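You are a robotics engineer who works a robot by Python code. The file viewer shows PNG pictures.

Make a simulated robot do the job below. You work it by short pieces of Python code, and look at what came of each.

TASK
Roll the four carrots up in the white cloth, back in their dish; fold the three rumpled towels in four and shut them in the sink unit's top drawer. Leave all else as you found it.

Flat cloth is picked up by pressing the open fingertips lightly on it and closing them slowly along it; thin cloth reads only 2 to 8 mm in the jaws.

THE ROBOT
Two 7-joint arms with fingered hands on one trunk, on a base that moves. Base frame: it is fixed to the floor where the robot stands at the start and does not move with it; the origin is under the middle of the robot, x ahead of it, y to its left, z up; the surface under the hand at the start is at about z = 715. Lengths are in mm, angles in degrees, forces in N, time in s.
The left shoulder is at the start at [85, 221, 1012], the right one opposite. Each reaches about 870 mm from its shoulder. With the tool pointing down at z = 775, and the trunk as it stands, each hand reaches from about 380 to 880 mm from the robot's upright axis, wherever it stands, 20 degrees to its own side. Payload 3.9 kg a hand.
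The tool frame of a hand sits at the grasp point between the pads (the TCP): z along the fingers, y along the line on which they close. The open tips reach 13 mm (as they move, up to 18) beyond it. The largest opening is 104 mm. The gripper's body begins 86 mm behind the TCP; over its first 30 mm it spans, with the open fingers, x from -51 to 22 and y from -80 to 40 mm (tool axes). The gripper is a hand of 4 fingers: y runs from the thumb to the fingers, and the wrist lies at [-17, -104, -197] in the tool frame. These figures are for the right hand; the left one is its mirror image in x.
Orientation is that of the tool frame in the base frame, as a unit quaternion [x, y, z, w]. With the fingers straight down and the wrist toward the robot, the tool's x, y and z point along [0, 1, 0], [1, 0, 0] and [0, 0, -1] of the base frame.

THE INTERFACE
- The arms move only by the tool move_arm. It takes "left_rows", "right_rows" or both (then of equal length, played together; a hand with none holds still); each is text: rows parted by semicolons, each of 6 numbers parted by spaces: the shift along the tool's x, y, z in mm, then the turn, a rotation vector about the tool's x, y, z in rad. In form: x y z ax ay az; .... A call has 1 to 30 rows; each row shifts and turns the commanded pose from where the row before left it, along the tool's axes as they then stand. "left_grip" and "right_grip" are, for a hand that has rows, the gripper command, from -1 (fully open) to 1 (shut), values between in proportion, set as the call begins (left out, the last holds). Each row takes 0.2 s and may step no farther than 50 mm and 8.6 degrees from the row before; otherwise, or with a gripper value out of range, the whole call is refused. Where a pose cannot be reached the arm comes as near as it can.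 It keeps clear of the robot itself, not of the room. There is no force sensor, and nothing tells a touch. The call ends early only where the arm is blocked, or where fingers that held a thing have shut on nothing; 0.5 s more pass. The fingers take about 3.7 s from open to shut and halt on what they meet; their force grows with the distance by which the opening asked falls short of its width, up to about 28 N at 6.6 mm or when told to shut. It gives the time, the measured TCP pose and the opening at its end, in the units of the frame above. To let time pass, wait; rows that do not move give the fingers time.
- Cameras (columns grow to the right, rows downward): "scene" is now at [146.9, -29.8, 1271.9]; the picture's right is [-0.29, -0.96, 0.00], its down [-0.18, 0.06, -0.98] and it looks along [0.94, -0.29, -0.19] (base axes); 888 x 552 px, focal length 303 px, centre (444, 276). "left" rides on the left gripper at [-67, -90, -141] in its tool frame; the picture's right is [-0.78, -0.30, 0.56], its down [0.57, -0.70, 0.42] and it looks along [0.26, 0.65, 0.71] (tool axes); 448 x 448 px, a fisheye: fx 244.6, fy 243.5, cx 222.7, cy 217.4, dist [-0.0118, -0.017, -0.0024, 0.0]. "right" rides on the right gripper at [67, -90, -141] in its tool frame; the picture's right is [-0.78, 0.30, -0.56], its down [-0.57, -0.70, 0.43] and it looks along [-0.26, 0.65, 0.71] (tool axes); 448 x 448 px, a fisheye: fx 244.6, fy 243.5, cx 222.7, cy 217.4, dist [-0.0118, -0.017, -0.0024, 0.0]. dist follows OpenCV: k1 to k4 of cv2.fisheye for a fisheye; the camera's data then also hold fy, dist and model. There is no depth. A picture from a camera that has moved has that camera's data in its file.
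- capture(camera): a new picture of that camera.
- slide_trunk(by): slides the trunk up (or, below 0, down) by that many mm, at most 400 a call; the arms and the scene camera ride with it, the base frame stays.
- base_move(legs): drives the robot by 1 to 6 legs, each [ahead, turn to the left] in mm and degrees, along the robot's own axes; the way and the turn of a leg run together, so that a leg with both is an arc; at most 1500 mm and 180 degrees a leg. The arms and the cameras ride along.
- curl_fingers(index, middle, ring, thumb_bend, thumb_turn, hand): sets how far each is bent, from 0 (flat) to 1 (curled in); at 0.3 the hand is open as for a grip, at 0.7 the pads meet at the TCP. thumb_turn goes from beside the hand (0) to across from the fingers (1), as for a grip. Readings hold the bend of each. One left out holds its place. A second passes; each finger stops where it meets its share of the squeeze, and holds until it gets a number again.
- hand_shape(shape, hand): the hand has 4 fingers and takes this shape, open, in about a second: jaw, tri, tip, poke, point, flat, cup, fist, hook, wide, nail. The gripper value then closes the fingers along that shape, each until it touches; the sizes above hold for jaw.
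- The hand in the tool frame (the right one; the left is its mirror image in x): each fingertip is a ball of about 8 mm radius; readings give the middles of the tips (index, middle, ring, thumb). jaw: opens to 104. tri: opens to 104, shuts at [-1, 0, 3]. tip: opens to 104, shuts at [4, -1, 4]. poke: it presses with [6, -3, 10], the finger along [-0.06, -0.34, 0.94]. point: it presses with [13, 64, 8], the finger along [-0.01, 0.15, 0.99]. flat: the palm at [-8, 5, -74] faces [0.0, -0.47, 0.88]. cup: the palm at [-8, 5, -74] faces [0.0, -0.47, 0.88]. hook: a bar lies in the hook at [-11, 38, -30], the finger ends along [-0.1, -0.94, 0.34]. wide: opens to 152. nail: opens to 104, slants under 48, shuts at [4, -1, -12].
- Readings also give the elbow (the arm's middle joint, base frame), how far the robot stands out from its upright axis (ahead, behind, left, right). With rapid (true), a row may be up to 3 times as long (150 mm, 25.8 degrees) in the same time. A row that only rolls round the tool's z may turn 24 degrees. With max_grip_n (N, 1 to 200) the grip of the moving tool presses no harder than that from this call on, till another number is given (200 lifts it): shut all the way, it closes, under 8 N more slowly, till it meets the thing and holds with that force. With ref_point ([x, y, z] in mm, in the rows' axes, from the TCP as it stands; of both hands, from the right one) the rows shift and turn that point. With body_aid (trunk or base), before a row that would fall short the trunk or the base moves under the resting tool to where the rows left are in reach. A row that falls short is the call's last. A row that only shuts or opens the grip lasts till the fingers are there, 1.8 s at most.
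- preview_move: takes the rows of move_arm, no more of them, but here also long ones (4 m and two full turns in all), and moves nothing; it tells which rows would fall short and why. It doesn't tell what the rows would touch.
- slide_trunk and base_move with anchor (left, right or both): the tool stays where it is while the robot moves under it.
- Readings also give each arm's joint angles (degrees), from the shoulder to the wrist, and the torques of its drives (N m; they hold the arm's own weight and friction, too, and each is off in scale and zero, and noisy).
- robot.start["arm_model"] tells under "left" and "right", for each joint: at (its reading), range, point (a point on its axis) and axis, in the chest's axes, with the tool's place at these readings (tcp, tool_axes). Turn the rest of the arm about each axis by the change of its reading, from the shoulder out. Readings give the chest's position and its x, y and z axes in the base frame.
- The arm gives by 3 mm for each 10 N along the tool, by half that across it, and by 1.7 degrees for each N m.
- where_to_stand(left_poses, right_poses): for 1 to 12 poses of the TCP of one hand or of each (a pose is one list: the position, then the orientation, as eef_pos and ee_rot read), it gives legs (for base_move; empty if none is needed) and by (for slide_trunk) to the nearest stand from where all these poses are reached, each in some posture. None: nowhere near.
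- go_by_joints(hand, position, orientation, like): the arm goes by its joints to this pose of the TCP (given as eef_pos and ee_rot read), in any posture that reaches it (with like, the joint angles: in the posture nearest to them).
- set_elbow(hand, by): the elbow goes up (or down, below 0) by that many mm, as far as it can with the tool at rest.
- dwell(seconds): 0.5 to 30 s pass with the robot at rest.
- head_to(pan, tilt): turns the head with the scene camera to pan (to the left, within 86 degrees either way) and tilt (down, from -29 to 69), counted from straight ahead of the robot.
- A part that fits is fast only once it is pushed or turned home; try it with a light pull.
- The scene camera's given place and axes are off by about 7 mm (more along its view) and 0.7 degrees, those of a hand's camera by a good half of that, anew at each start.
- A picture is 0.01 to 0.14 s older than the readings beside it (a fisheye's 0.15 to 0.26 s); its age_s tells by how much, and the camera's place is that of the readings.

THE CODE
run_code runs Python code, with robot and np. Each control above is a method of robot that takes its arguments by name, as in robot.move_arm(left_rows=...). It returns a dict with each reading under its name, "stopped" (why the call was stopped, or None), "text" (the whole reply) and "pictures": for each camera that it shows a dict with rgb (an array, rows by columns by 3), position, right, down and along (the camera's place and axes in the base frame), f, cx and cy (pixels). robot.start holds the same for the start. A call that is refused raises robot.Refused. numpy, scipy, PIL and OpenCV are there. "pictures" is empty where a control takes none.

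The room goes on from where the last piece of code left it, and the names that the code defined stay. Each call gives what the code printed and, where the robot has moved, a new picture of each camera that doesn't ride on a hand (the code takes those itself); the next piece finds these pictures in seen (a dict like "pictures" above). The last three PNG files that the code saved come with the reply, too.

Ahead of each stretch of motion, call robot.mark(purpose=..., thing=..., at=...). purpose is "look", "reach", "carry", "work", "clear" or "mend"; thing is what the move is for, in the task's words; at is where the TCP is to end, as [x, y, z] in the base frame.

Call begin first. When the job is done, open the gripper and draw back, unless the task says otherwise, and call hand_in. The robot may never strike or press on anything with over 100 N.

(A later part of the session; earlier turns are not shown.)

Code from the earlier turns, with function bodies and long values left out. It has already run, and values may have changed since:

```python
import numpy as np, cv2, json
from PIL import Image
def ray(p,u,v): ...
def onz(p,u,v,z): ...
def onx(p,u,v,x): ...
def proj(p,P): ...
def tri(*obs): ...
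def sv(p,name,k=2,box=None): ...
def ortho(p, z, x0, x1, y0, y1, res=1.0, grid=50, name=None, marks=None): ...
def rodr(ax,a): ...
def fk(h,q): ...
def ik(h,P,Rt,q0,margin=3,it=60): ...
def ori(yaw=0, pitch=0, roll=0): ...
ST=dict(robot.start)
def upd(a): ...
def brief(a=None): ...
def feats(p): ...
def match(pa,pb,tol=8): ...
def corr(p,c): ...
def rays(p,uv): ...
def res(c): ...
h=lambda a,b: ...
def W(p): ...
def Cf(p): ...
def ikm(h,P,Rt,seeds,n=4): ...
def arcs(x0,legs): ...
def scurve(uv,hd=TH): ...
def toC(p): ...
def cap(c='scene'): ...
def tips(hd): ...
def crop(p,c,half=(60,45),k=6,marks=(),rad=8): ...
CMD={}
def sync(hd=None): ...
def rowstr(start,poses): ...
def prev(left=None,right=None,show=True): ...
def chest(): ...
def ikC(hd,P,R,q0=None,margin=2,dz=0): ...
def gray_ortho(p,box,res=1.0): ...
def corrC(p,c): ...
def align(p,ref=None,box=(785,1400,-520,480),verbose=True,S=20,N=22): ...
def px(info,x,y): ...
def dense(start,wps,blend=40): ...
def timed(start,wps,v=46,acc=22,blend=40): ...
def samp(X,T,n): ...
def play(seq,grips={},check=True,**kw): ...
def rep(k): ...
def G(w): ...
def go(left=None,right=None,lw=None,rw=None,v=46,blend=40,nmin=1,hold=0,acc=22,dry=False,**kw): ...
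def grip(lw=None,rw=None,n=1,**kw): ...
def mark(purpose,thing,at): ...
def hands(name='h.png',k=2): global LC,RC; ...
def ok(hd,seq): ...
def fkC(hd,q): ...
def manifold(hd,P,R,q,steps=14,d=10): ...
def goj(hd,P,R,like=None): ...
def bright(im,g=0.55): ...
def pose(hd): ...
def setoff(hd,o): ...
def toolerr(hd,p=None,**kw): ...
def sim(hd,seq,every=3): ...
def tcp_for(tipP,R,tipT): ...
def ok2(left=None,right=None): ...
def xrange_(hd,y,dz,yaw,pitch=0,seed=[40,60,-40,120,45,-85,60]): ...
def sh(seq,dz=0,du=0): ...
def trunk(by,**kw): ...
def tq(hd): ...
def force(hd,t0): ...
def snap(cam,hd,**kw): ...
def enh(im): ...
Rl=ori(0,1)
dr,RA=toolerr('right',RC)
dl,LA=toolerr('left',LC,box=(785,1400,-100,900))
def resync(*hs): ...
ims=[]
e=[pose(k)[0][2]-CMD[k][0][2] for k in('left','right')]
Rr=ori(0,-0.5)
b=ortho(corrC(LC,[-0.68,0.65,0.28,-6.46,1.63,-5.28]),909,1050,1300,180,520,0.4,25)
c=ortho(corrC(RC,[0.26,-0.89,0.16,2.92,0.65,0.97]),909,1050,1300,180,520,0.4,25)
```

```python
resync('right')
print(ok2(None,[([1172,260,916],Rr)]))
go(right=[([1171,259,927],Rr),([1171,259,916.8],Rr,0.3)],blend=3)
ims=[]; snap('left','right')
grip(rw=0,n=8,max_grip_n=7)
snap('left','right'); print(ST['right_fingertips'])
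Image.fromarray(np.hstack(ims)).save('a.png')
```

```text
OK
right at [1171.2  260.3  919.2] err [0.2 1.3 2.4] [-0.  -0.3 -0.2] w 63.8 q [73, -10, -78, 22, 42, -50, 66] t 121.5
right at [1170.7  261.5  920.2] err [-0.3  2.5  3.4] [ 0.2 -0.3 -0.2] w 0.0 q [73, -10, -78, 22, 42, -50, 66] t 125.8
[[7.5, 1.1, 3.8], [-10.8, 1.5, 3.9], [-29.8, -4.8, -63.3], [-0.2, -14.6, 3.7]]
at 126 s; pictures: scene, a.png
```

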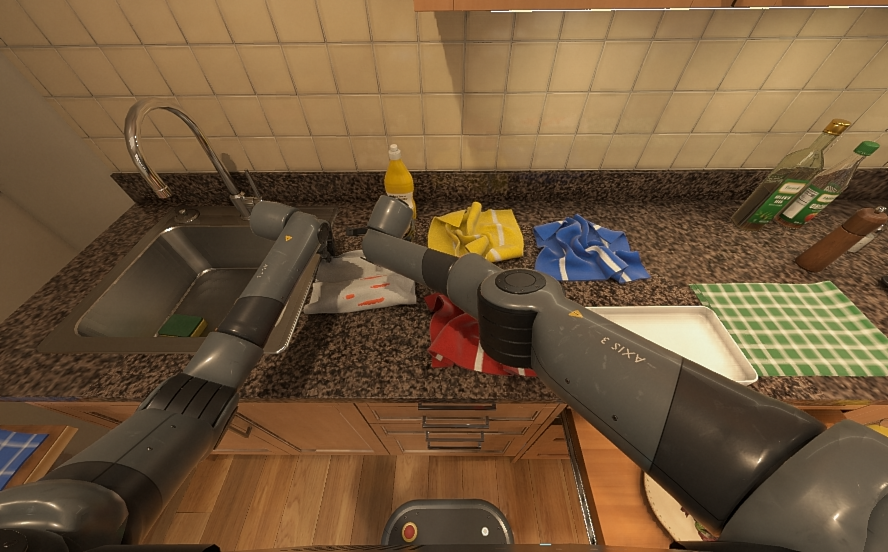

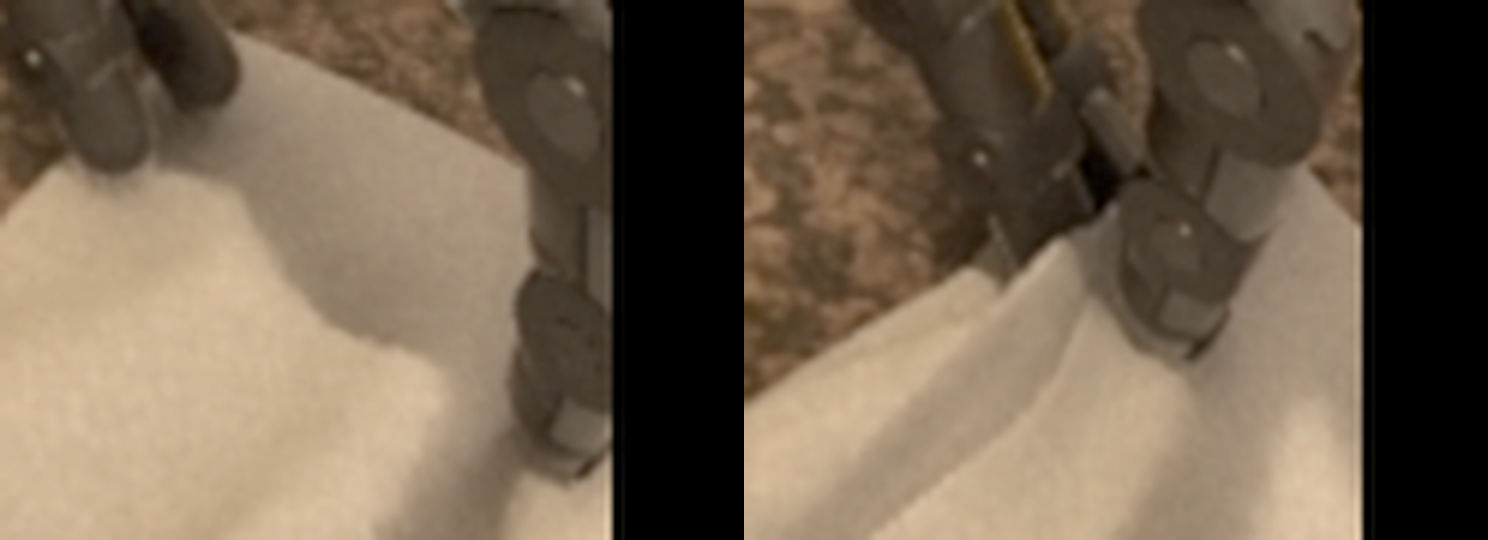

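```python
hands(); C=cap()
a=ortho(C,935,900,1230,180,520,0.55,25); b=ortho(corrC(LC,[-0.68,0.65,0.28,-6.46,1.63,-5.28]),915,900,1230,180,520,0.55,25); c=ortho(corrC(RC,[0.26,-0.89,0.16,2.92,0.65,0.97]),915,900,1230,180,520,0.55,25); Image.fromarray(np.hstack([a,b,c])).save('o.png')
```

```text
at 126 s; pictures: h.png, o.png
```

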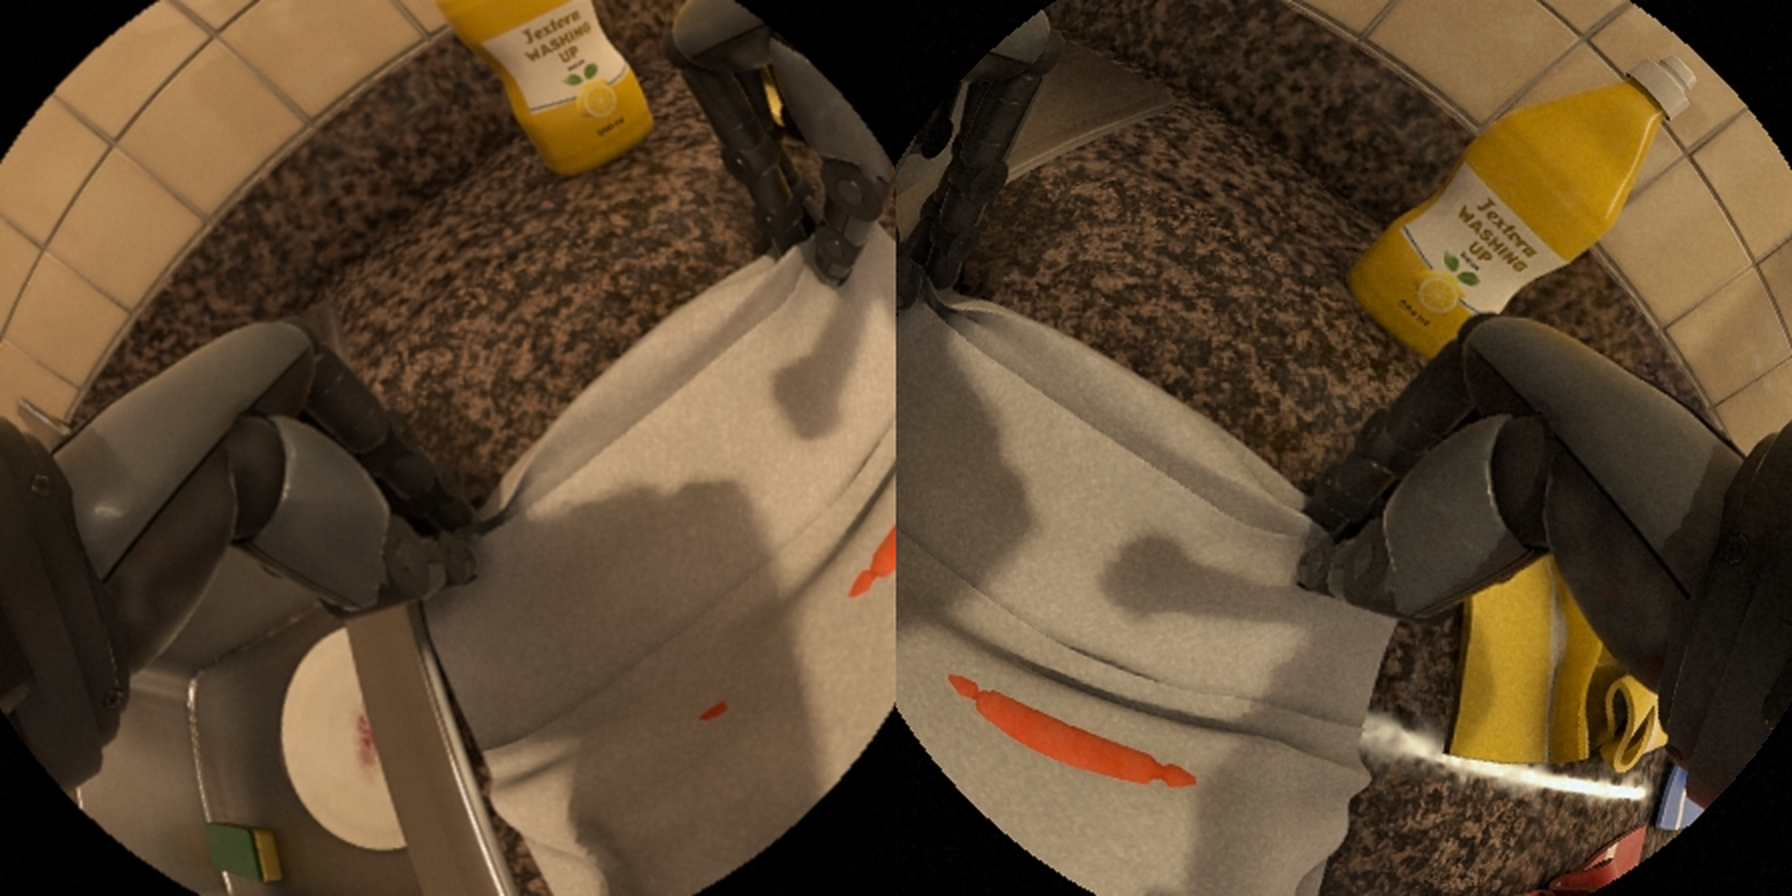

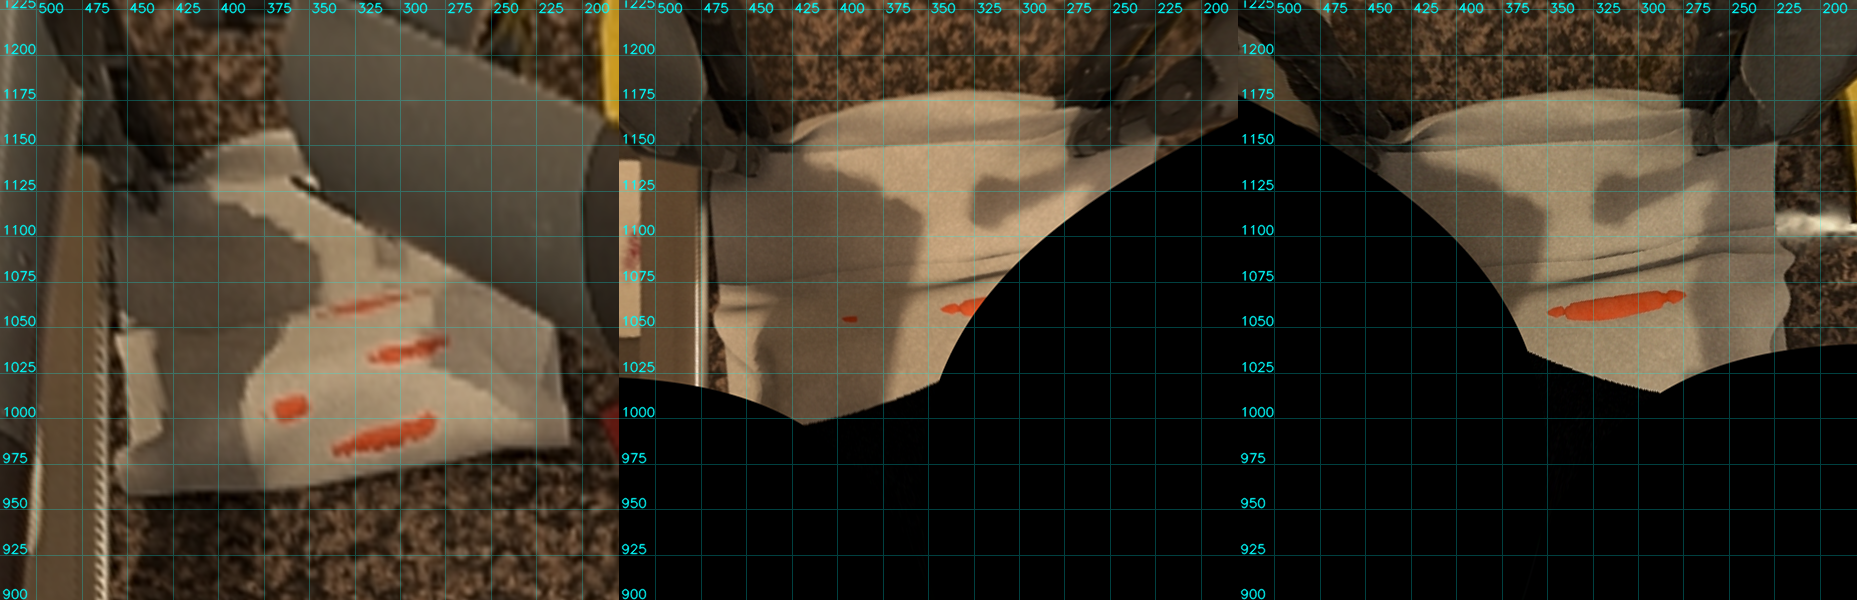

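```python
mark('work','white cloth, wind the far edge over the carrots',[1008,258,962])
go(right=[([1152,259,965],ori(0,3)),([1097,258,1008],ori(0,12)),([1040,257,998],ori(0,22)),([1008,256,963],ori(0,30))],
   left=[([1134,446,965],ori(0,3)),([1078,447,1008],ori(0,12)),([1015,448,998],ori(0,22)),([982,449,963],ori(0,30))],v=20,blend=25,max_grip_n=200)
hands()
```

```text
left at [982.3 448.1 963.7] err [ 0.3 -0.9  0.7] [-0.1 -0.2 -0.2] w 0.0 q [-17, 20, -6, 122, 3, -36, 16] t 128.9
right at [1008.2  258.5  962.6] err [ 0.2  2.5 -0.4] [ 0.2 -0.3  0.4] w 0.0 q [56, 18, -92, 92, -12, -86, 107] t 128.9
at 129 s; pictures: scene, h.png
```

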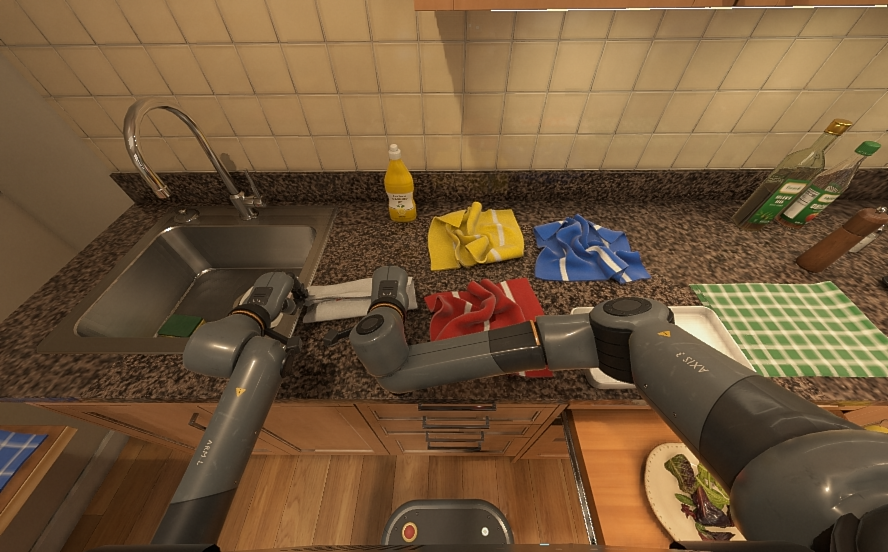

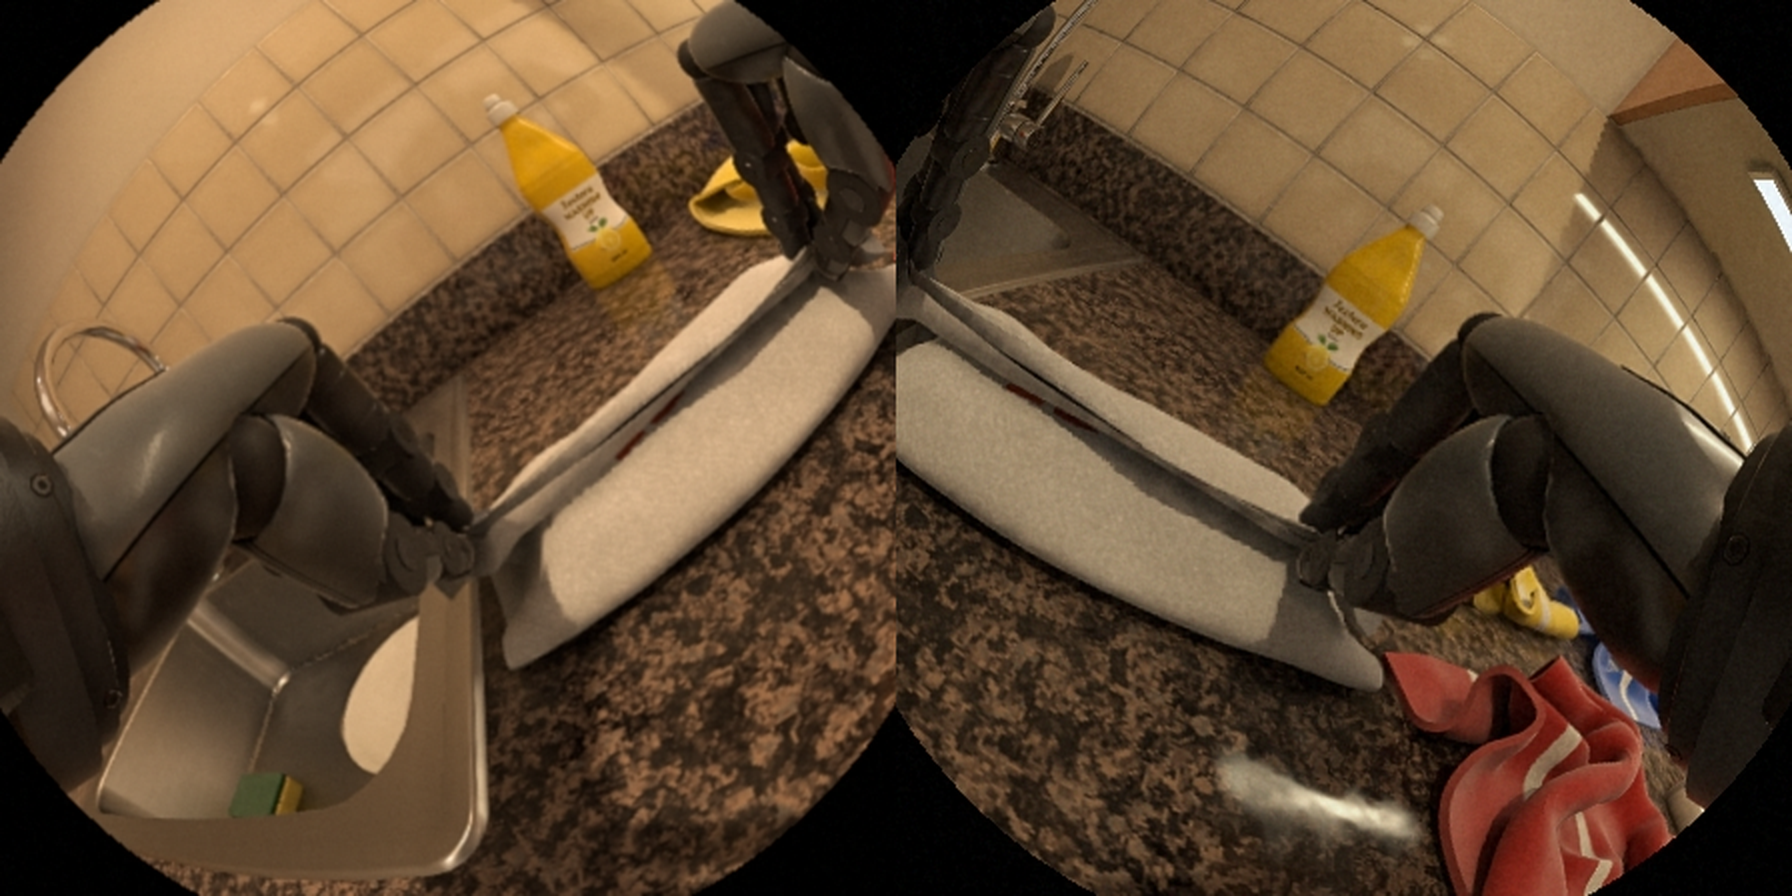

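```python
C=cap()
dr,RA=toolerr('right',RC); dl,LA=toolerr('left',LC,box=(785,1400,-100,900))
print('near foot',onz(RA,*h(1380-896,689),912).round(),onz(RA,*h(1130-896,608),915).round(),onz(LA,*h(512,668),912).round(),onz(LA,*h(700,545),915).round())
a=ortho(C,935,900,1150,180,520,0.4,25); b,_=crop(C,[1000,345,935],half=(70,52),k=6); Image.fromarray(enh(np.hstack([a[:624],b]))).save('o.png')
```

```text
n 77 med 0.06 c [ 0.32 -0.79  0.19  4.    0.76  0.48]
right camera says TCP shift [5.3 1.7 2.2] OFF [5.3 1.5 2.1]
few 5
near foot [993. 197. 912.] [967. 309. 915.] [968. 461. 912.] [971. 375. 915.]
at 129 s; pictures: o.png
```

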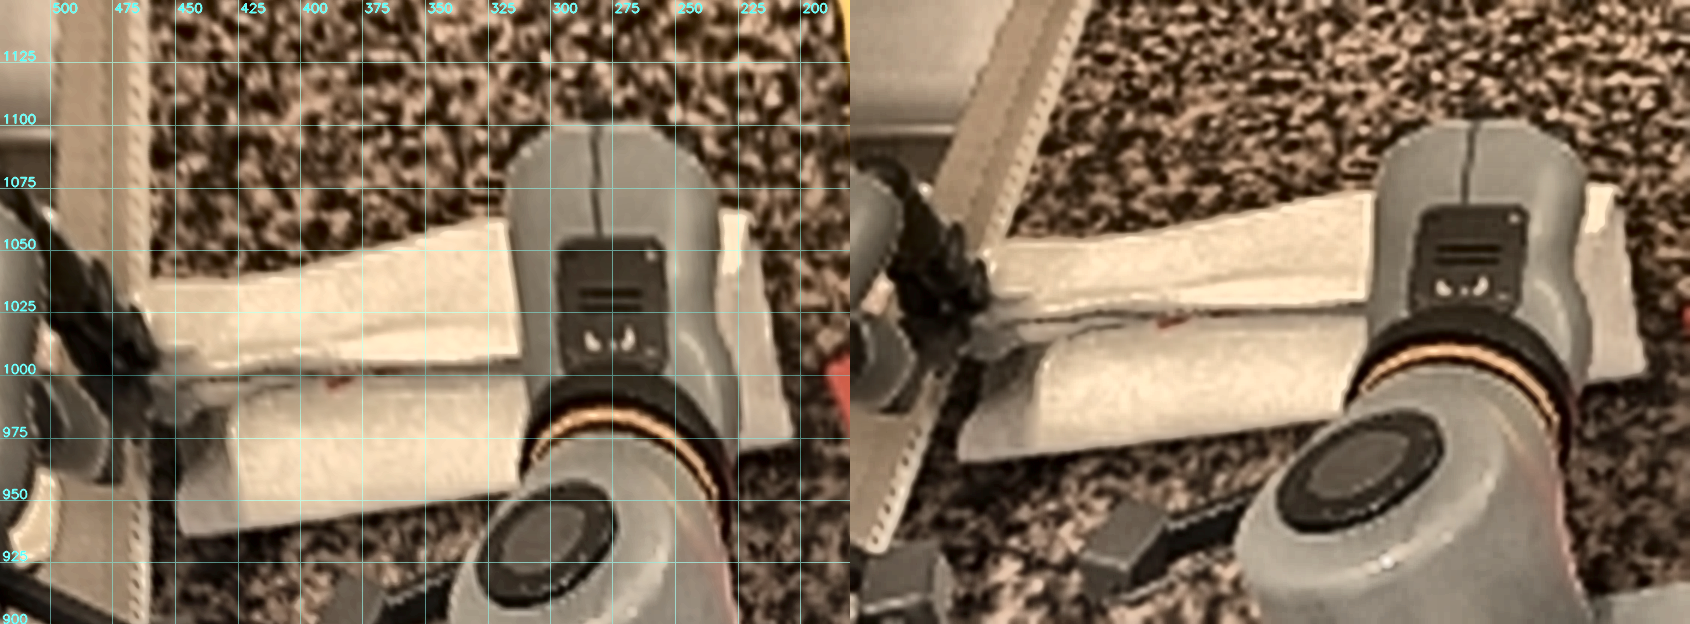

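```python
resync()
mark('work','white cloth, brush the hem round the roll',[920,262,950])
go(right=[([1000,258,964],ori(0,15))],left=[([974,446,964],ori(0,15))],lw=36,rw=36,nmin=6)
hands('h0.png',1.5)
go(right=[([960,262,960],ori(0,8)),([925,262,948],ori(0,5))],left=[([934,440,960],ori(0,8)),([900,440,948],ori(0,5))],v=15,blend=15)
hands()
```

```text
left at [973.9 447.2 963. ] err [-0.1  1.2 -1. ] [ 0.1 -0.2  0.3] w 37.2 q [-10, 28, -6, 124, 11, -58, 20] t 131.5
right at [999.5 255.9 965.1] err [-0.5 -2.1  1.1] [ 0.4 -0.4 -0.2] w 36.7 q [56, 19, -84, 97, 4, -86, 98] t 131.5
left at [900.4 441.7 946.9] err [ 0.4  1.7 -1.1] [ 0.  -0.3 -0.1] w 37.2 q [-19, 30, -6, 133, 14, -68, 20] t 133.2
right at [924.6 260.2 948.4] err [-0.4 -1.8  0.4] [ 0.2 -0.1 -0.2] w 36.5 q [52, 18, -83, 105, 10, -93, 98] t 133.2
at 133 s; pictures: scene, h0.png, h.png
```

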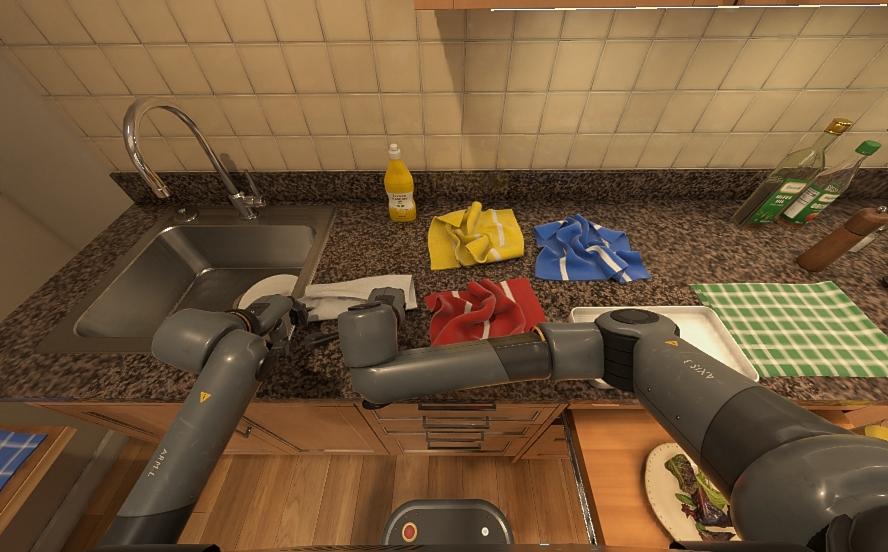

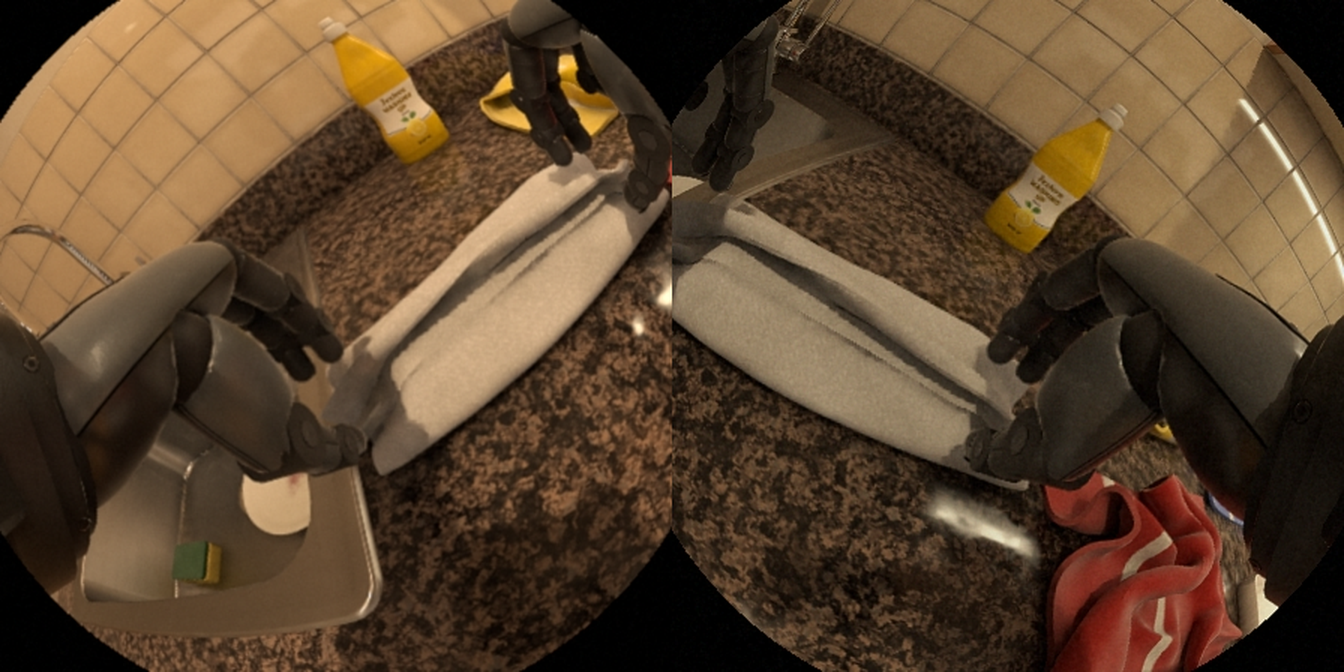

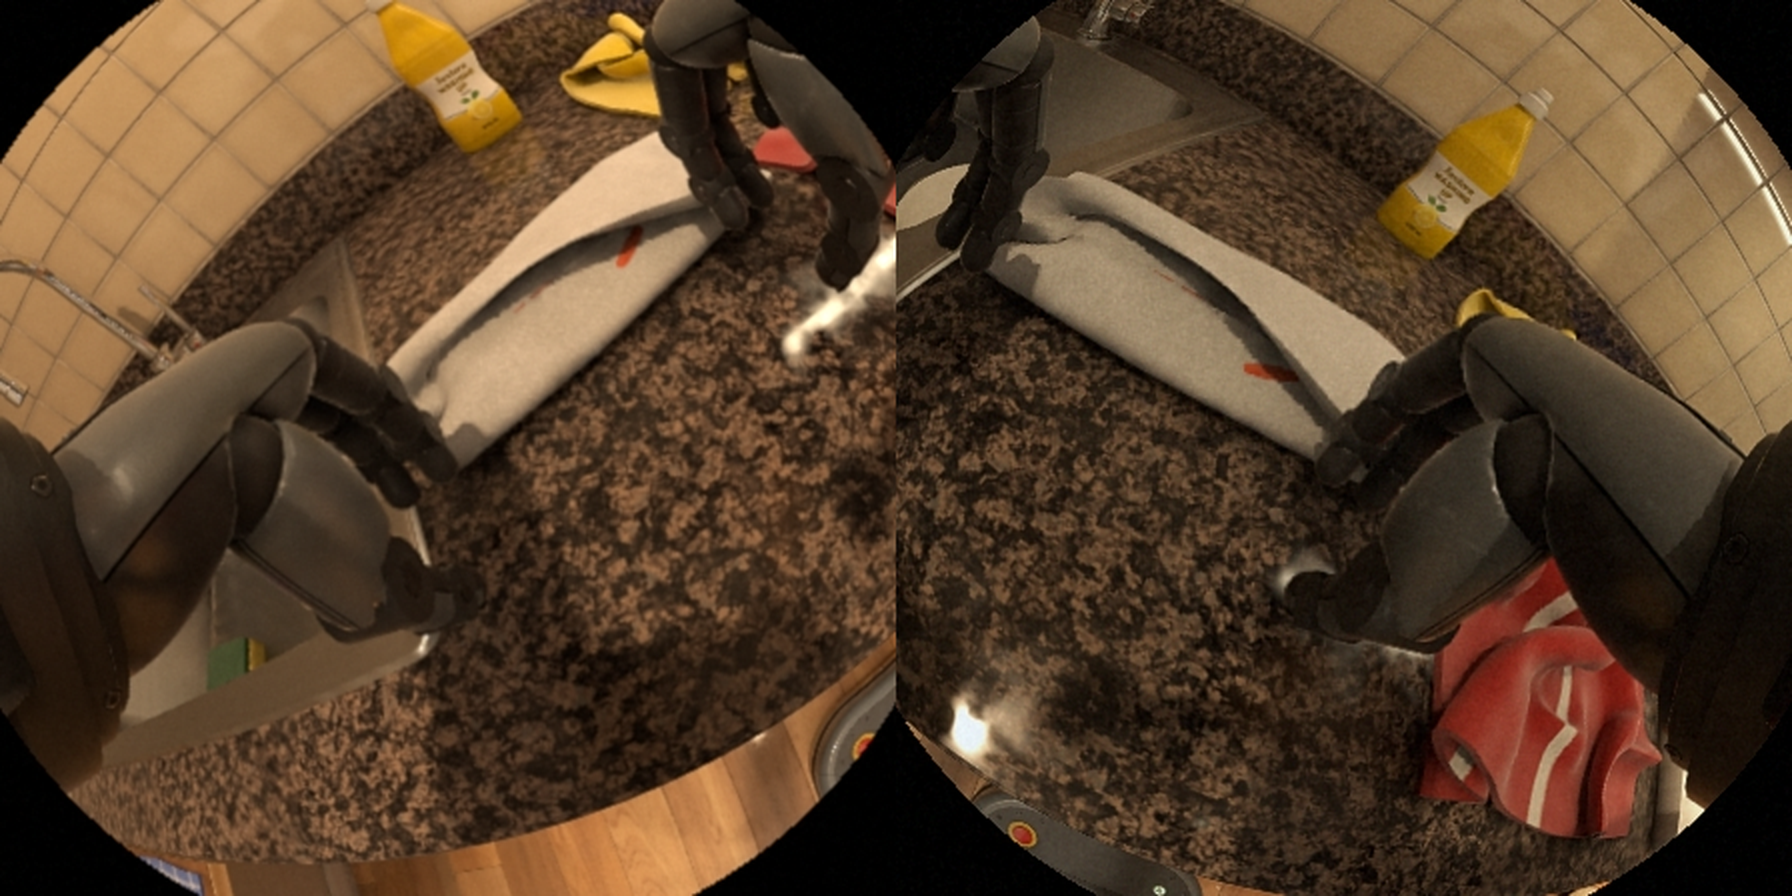

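```python
C=cap()
a,_=crop(LC,[1000,350,940],half=(105,90),k=4); b,_=crop(RC,[1000,350,940],half=(115,90),k=4)
Image.fromarray(enh(np.hstack([a,b]))).save('a.png')
b,_=crop(C,[1000,345,935],half=(70,40),k=10); Image.fromarray(enh(b)).save('b.png')
```

```text
at 133 s; pictures: a.png, b.png
```

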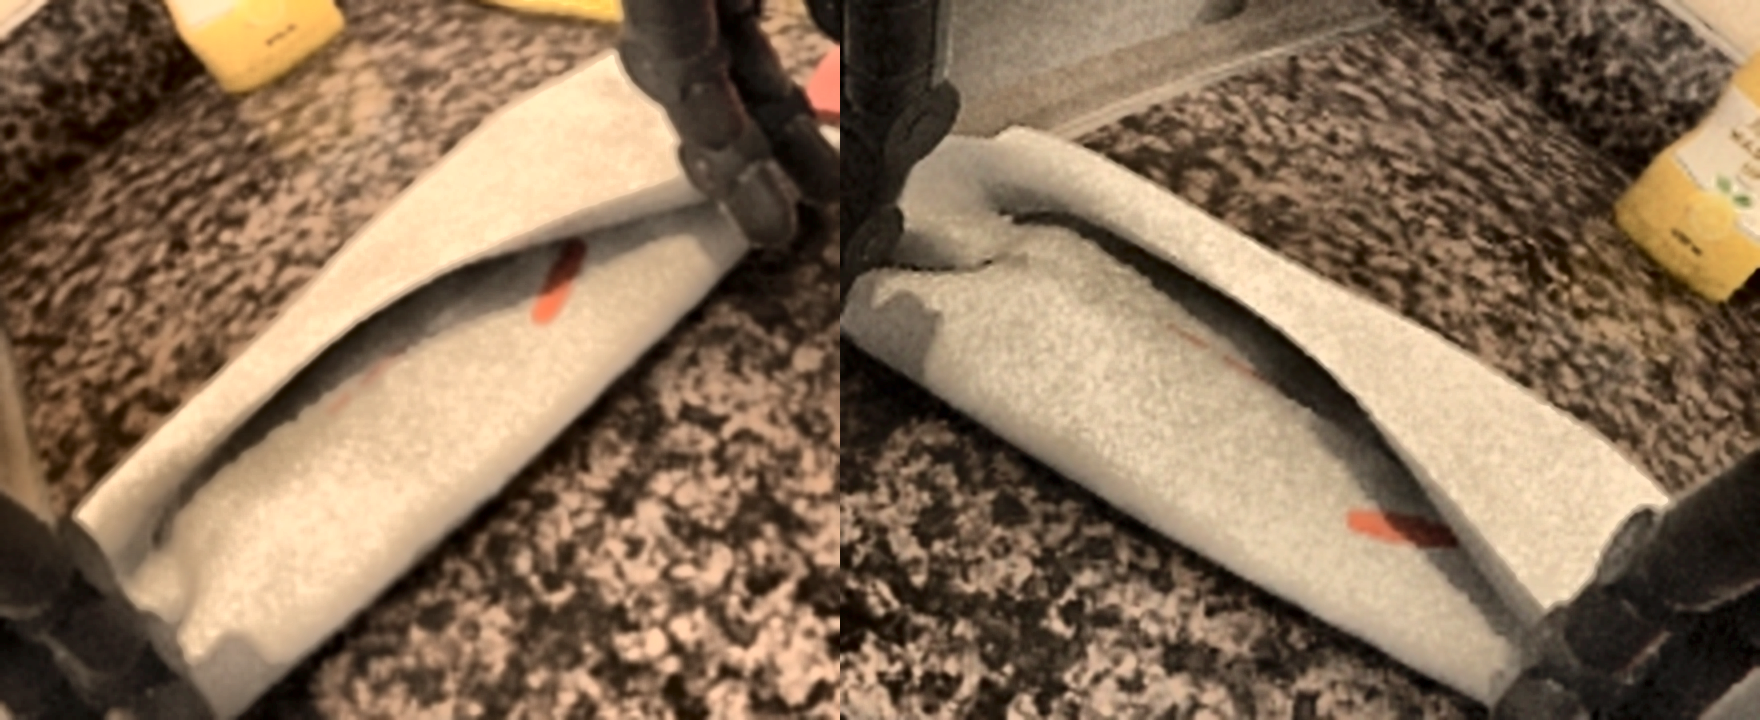

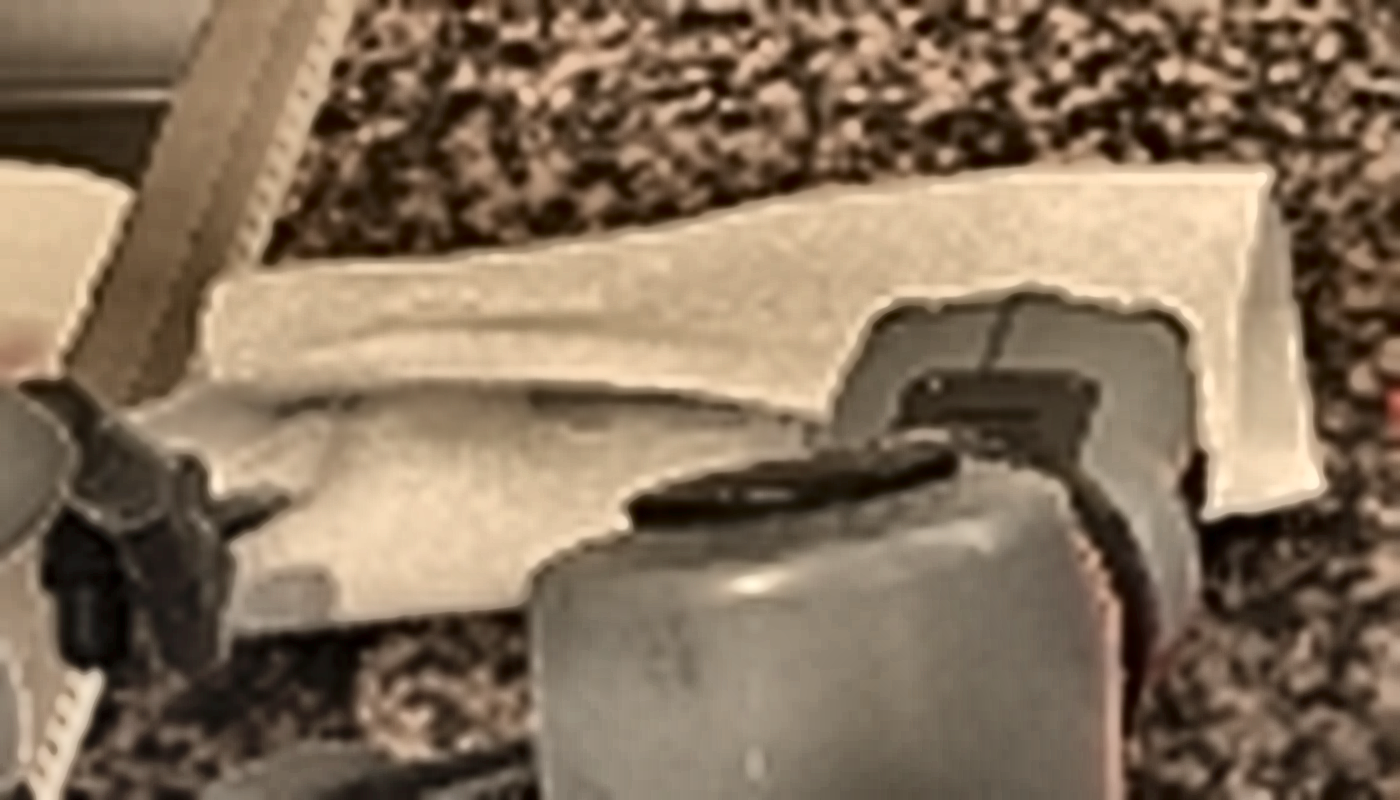

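```python
mark('reach','the roll',[1050,250,1010])
go(right=[([925,250,990],ori(0,0)),([1060,225,1010],ori(0,-15))],left=[([900,450,990],ori(0,0)),([1040,470,1010],ori(0,-15))],blend=25)
hands()
dr,RA=toolerr('right',RC); dl,LA=toolerr('left',LC,box=(785,1400,-100,900)); C=cap()
b=ortho(LA,935,900,1150,180,520,0.4,25); c=ortho(RA,935,900,1150,180,520,0.4,25); Image.fromarray(enh(np.hstack([b,c]))).save('o.png')
b,_=crop(C,[1000,345,935],half=(70,40),k=10); Image.fromarray(enh(b)).save('b.png')
```

```text
left at [1039.8  471.6 1008.3] err [-0.2  1.6 -1.7] [0. 0. 0.] w 37.2 q [26, 37, -9, 98, 36, -94, 19] t 134.9
right at [1059.7  222.8 1010.3] err [-0.3 -2.2  0.3] [-0.1 -0.   0.1] w 36.5 q [64, 17, -61, 81, 43, -88, 70] t 134.9
n 149 med 0.07 c [ 0.3  -0.75  0.03  2.16  0.53  0.45]
right camera says TCP shift [4.3 1.4 0.8] OFF [5.3 1.5 2.1]
n 153 med 0.07 c [-0.7   0.65  0.14 -6.44  1.68 -2.98]
left camera says TCP shift [-8.4 -0.2 -4.4] OFF [-8.3  0.4 -6.5]
at 135 s; pictures: scene, h.png, o.png, b.png
```

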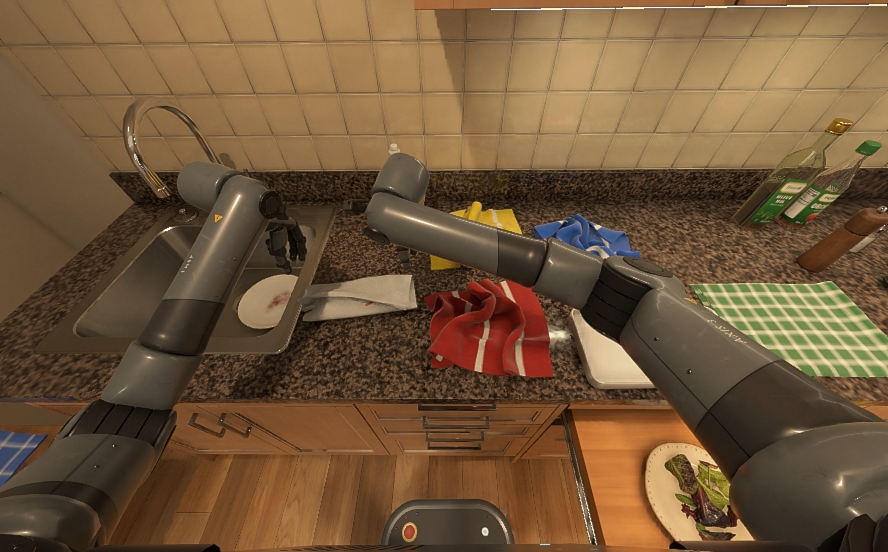

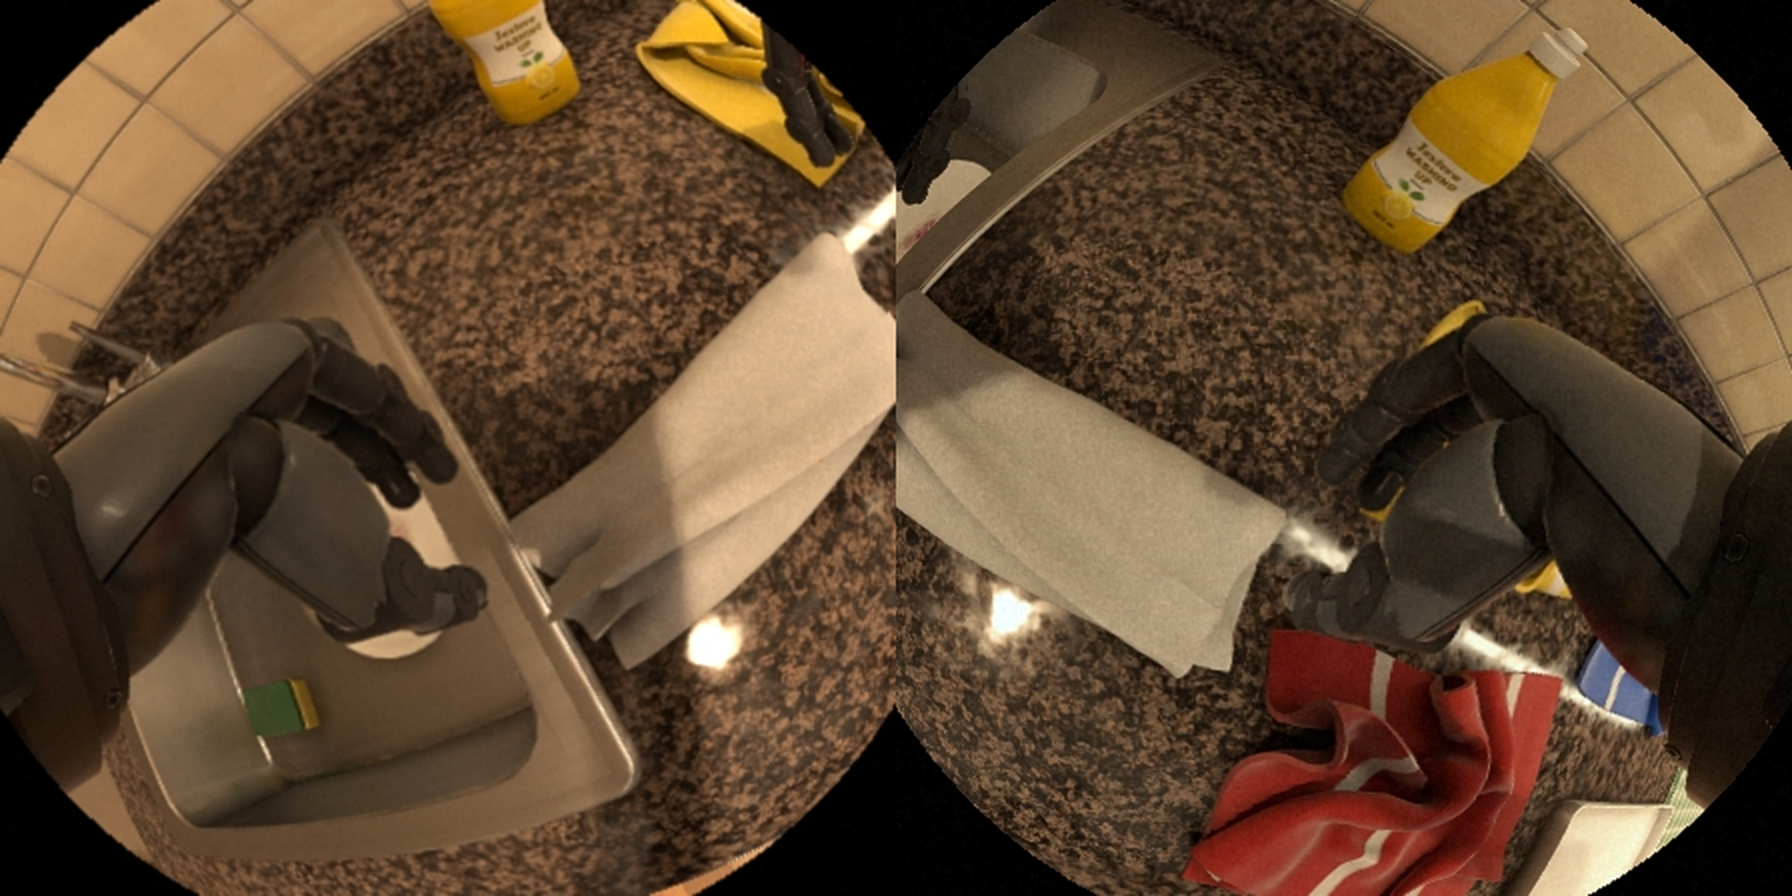

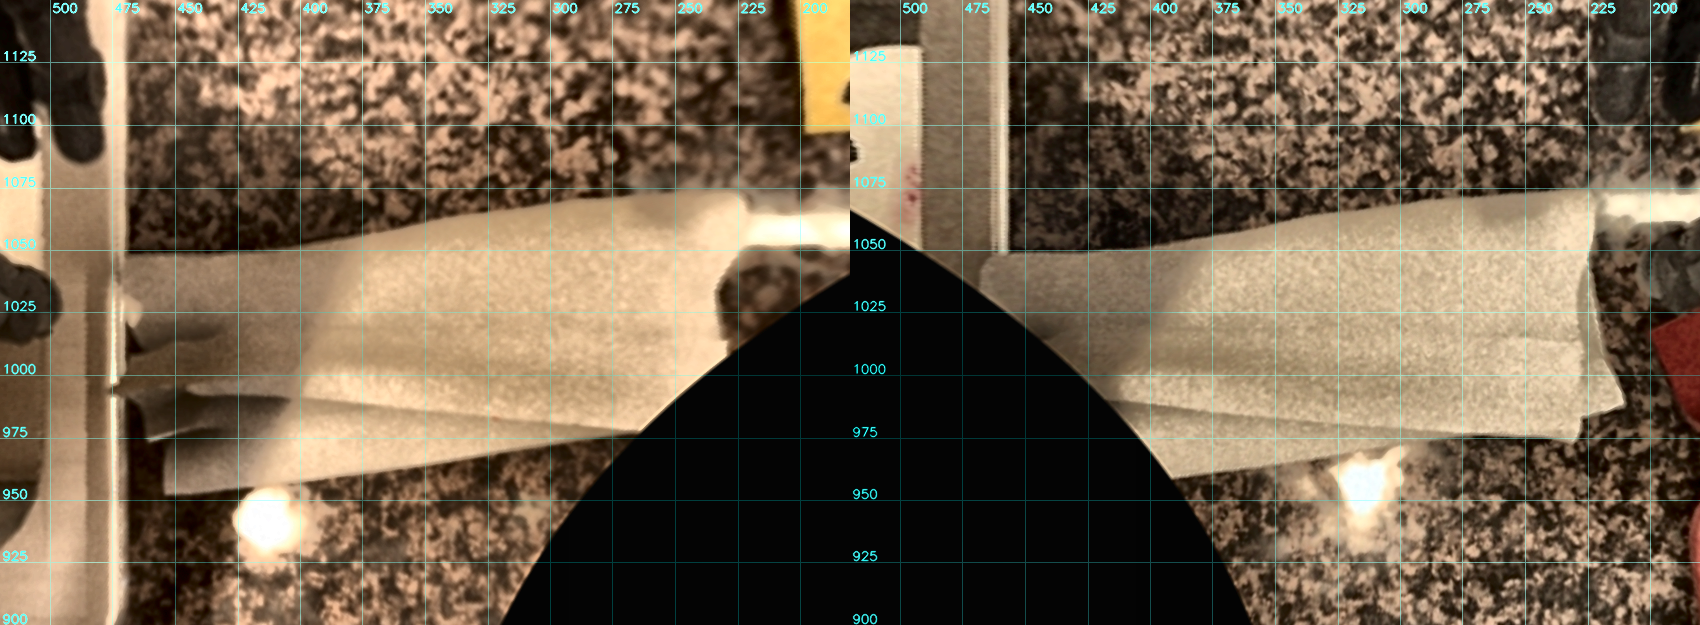

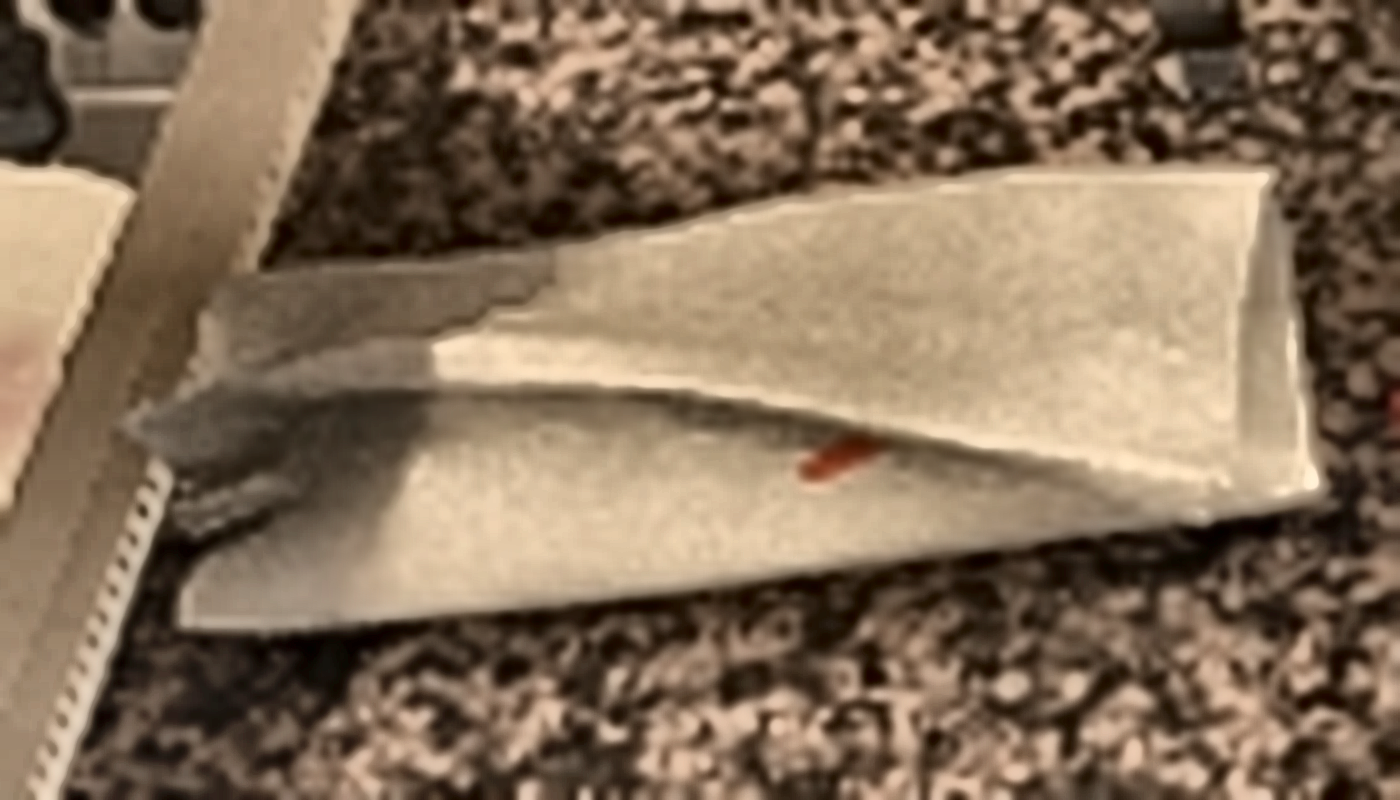

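```python
_,ic=crop(C,[1000,345,935],half=(70,40),k=10)
def atu(p,uv,u):
    o,d=ray(p,*uv); return (o+d*(u-o[0])/d[0]).round(1)
for (x,y),u in [((440,388),990),((560,388),988),((700,398),985),((860,432),982),((1040,465),978)]:
    print('lip',atu(C,px(ic,x,y),u))
for (x,y),u in [((300,265),1046),((560,248),1050),((800,198),1060),((1020,172),1068)]:
    print('far top',atu(C,px(ic,x,y),u))
for (x,y),u in [((440,622),962),((700,588),966),((1000,548),976)]:
    print('near foot',atu(C,px(ic,x,y),u))
print('carrot spot',atu(C,px(ic,810,470),980))
print('corner A',tri((C,*px(ic,125,430)),(LA,*h(552,617))),'corner B',tri((C,*px(ic,185,525)),(LA,*h(597,639))),'C',tri((C,*px(ic,182,622)),(LA,*h(627,668))))
a,_=crop(LA,[1000,430,935],half=(60,55),k=9); Image.fromarray(enh(a)).save('a.png')
```

```text
lip [990.  398.1 955.4]
lip [988.  370.3 958. ]
lip [985.  338.8 958.3]
lip [982.  304.9 949.7]
lip [978.  265.7 942.8]
far top [1046.   453.7  929.7]
far top [1050.   391.8  931.1]
far top [1060.   334.5  937.6]
far top [1068.   282.6  937.7]
near foot [962.  406.4 904.1]
near foot [966.  345.9 912. ]
near foot [976.  279.  913.1]
carrot spot [980.  318.  938.2]
corner A (array([993.5, 475.1, 935.5]), [1.4, 1.4]) corner B (array([973. , 460.8, 926.7]), [0.8, 0.8]) C (array([950.9, 456.1, 921.5]), [0.4, 0.4])
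at 135 s; pictures: a.png
```

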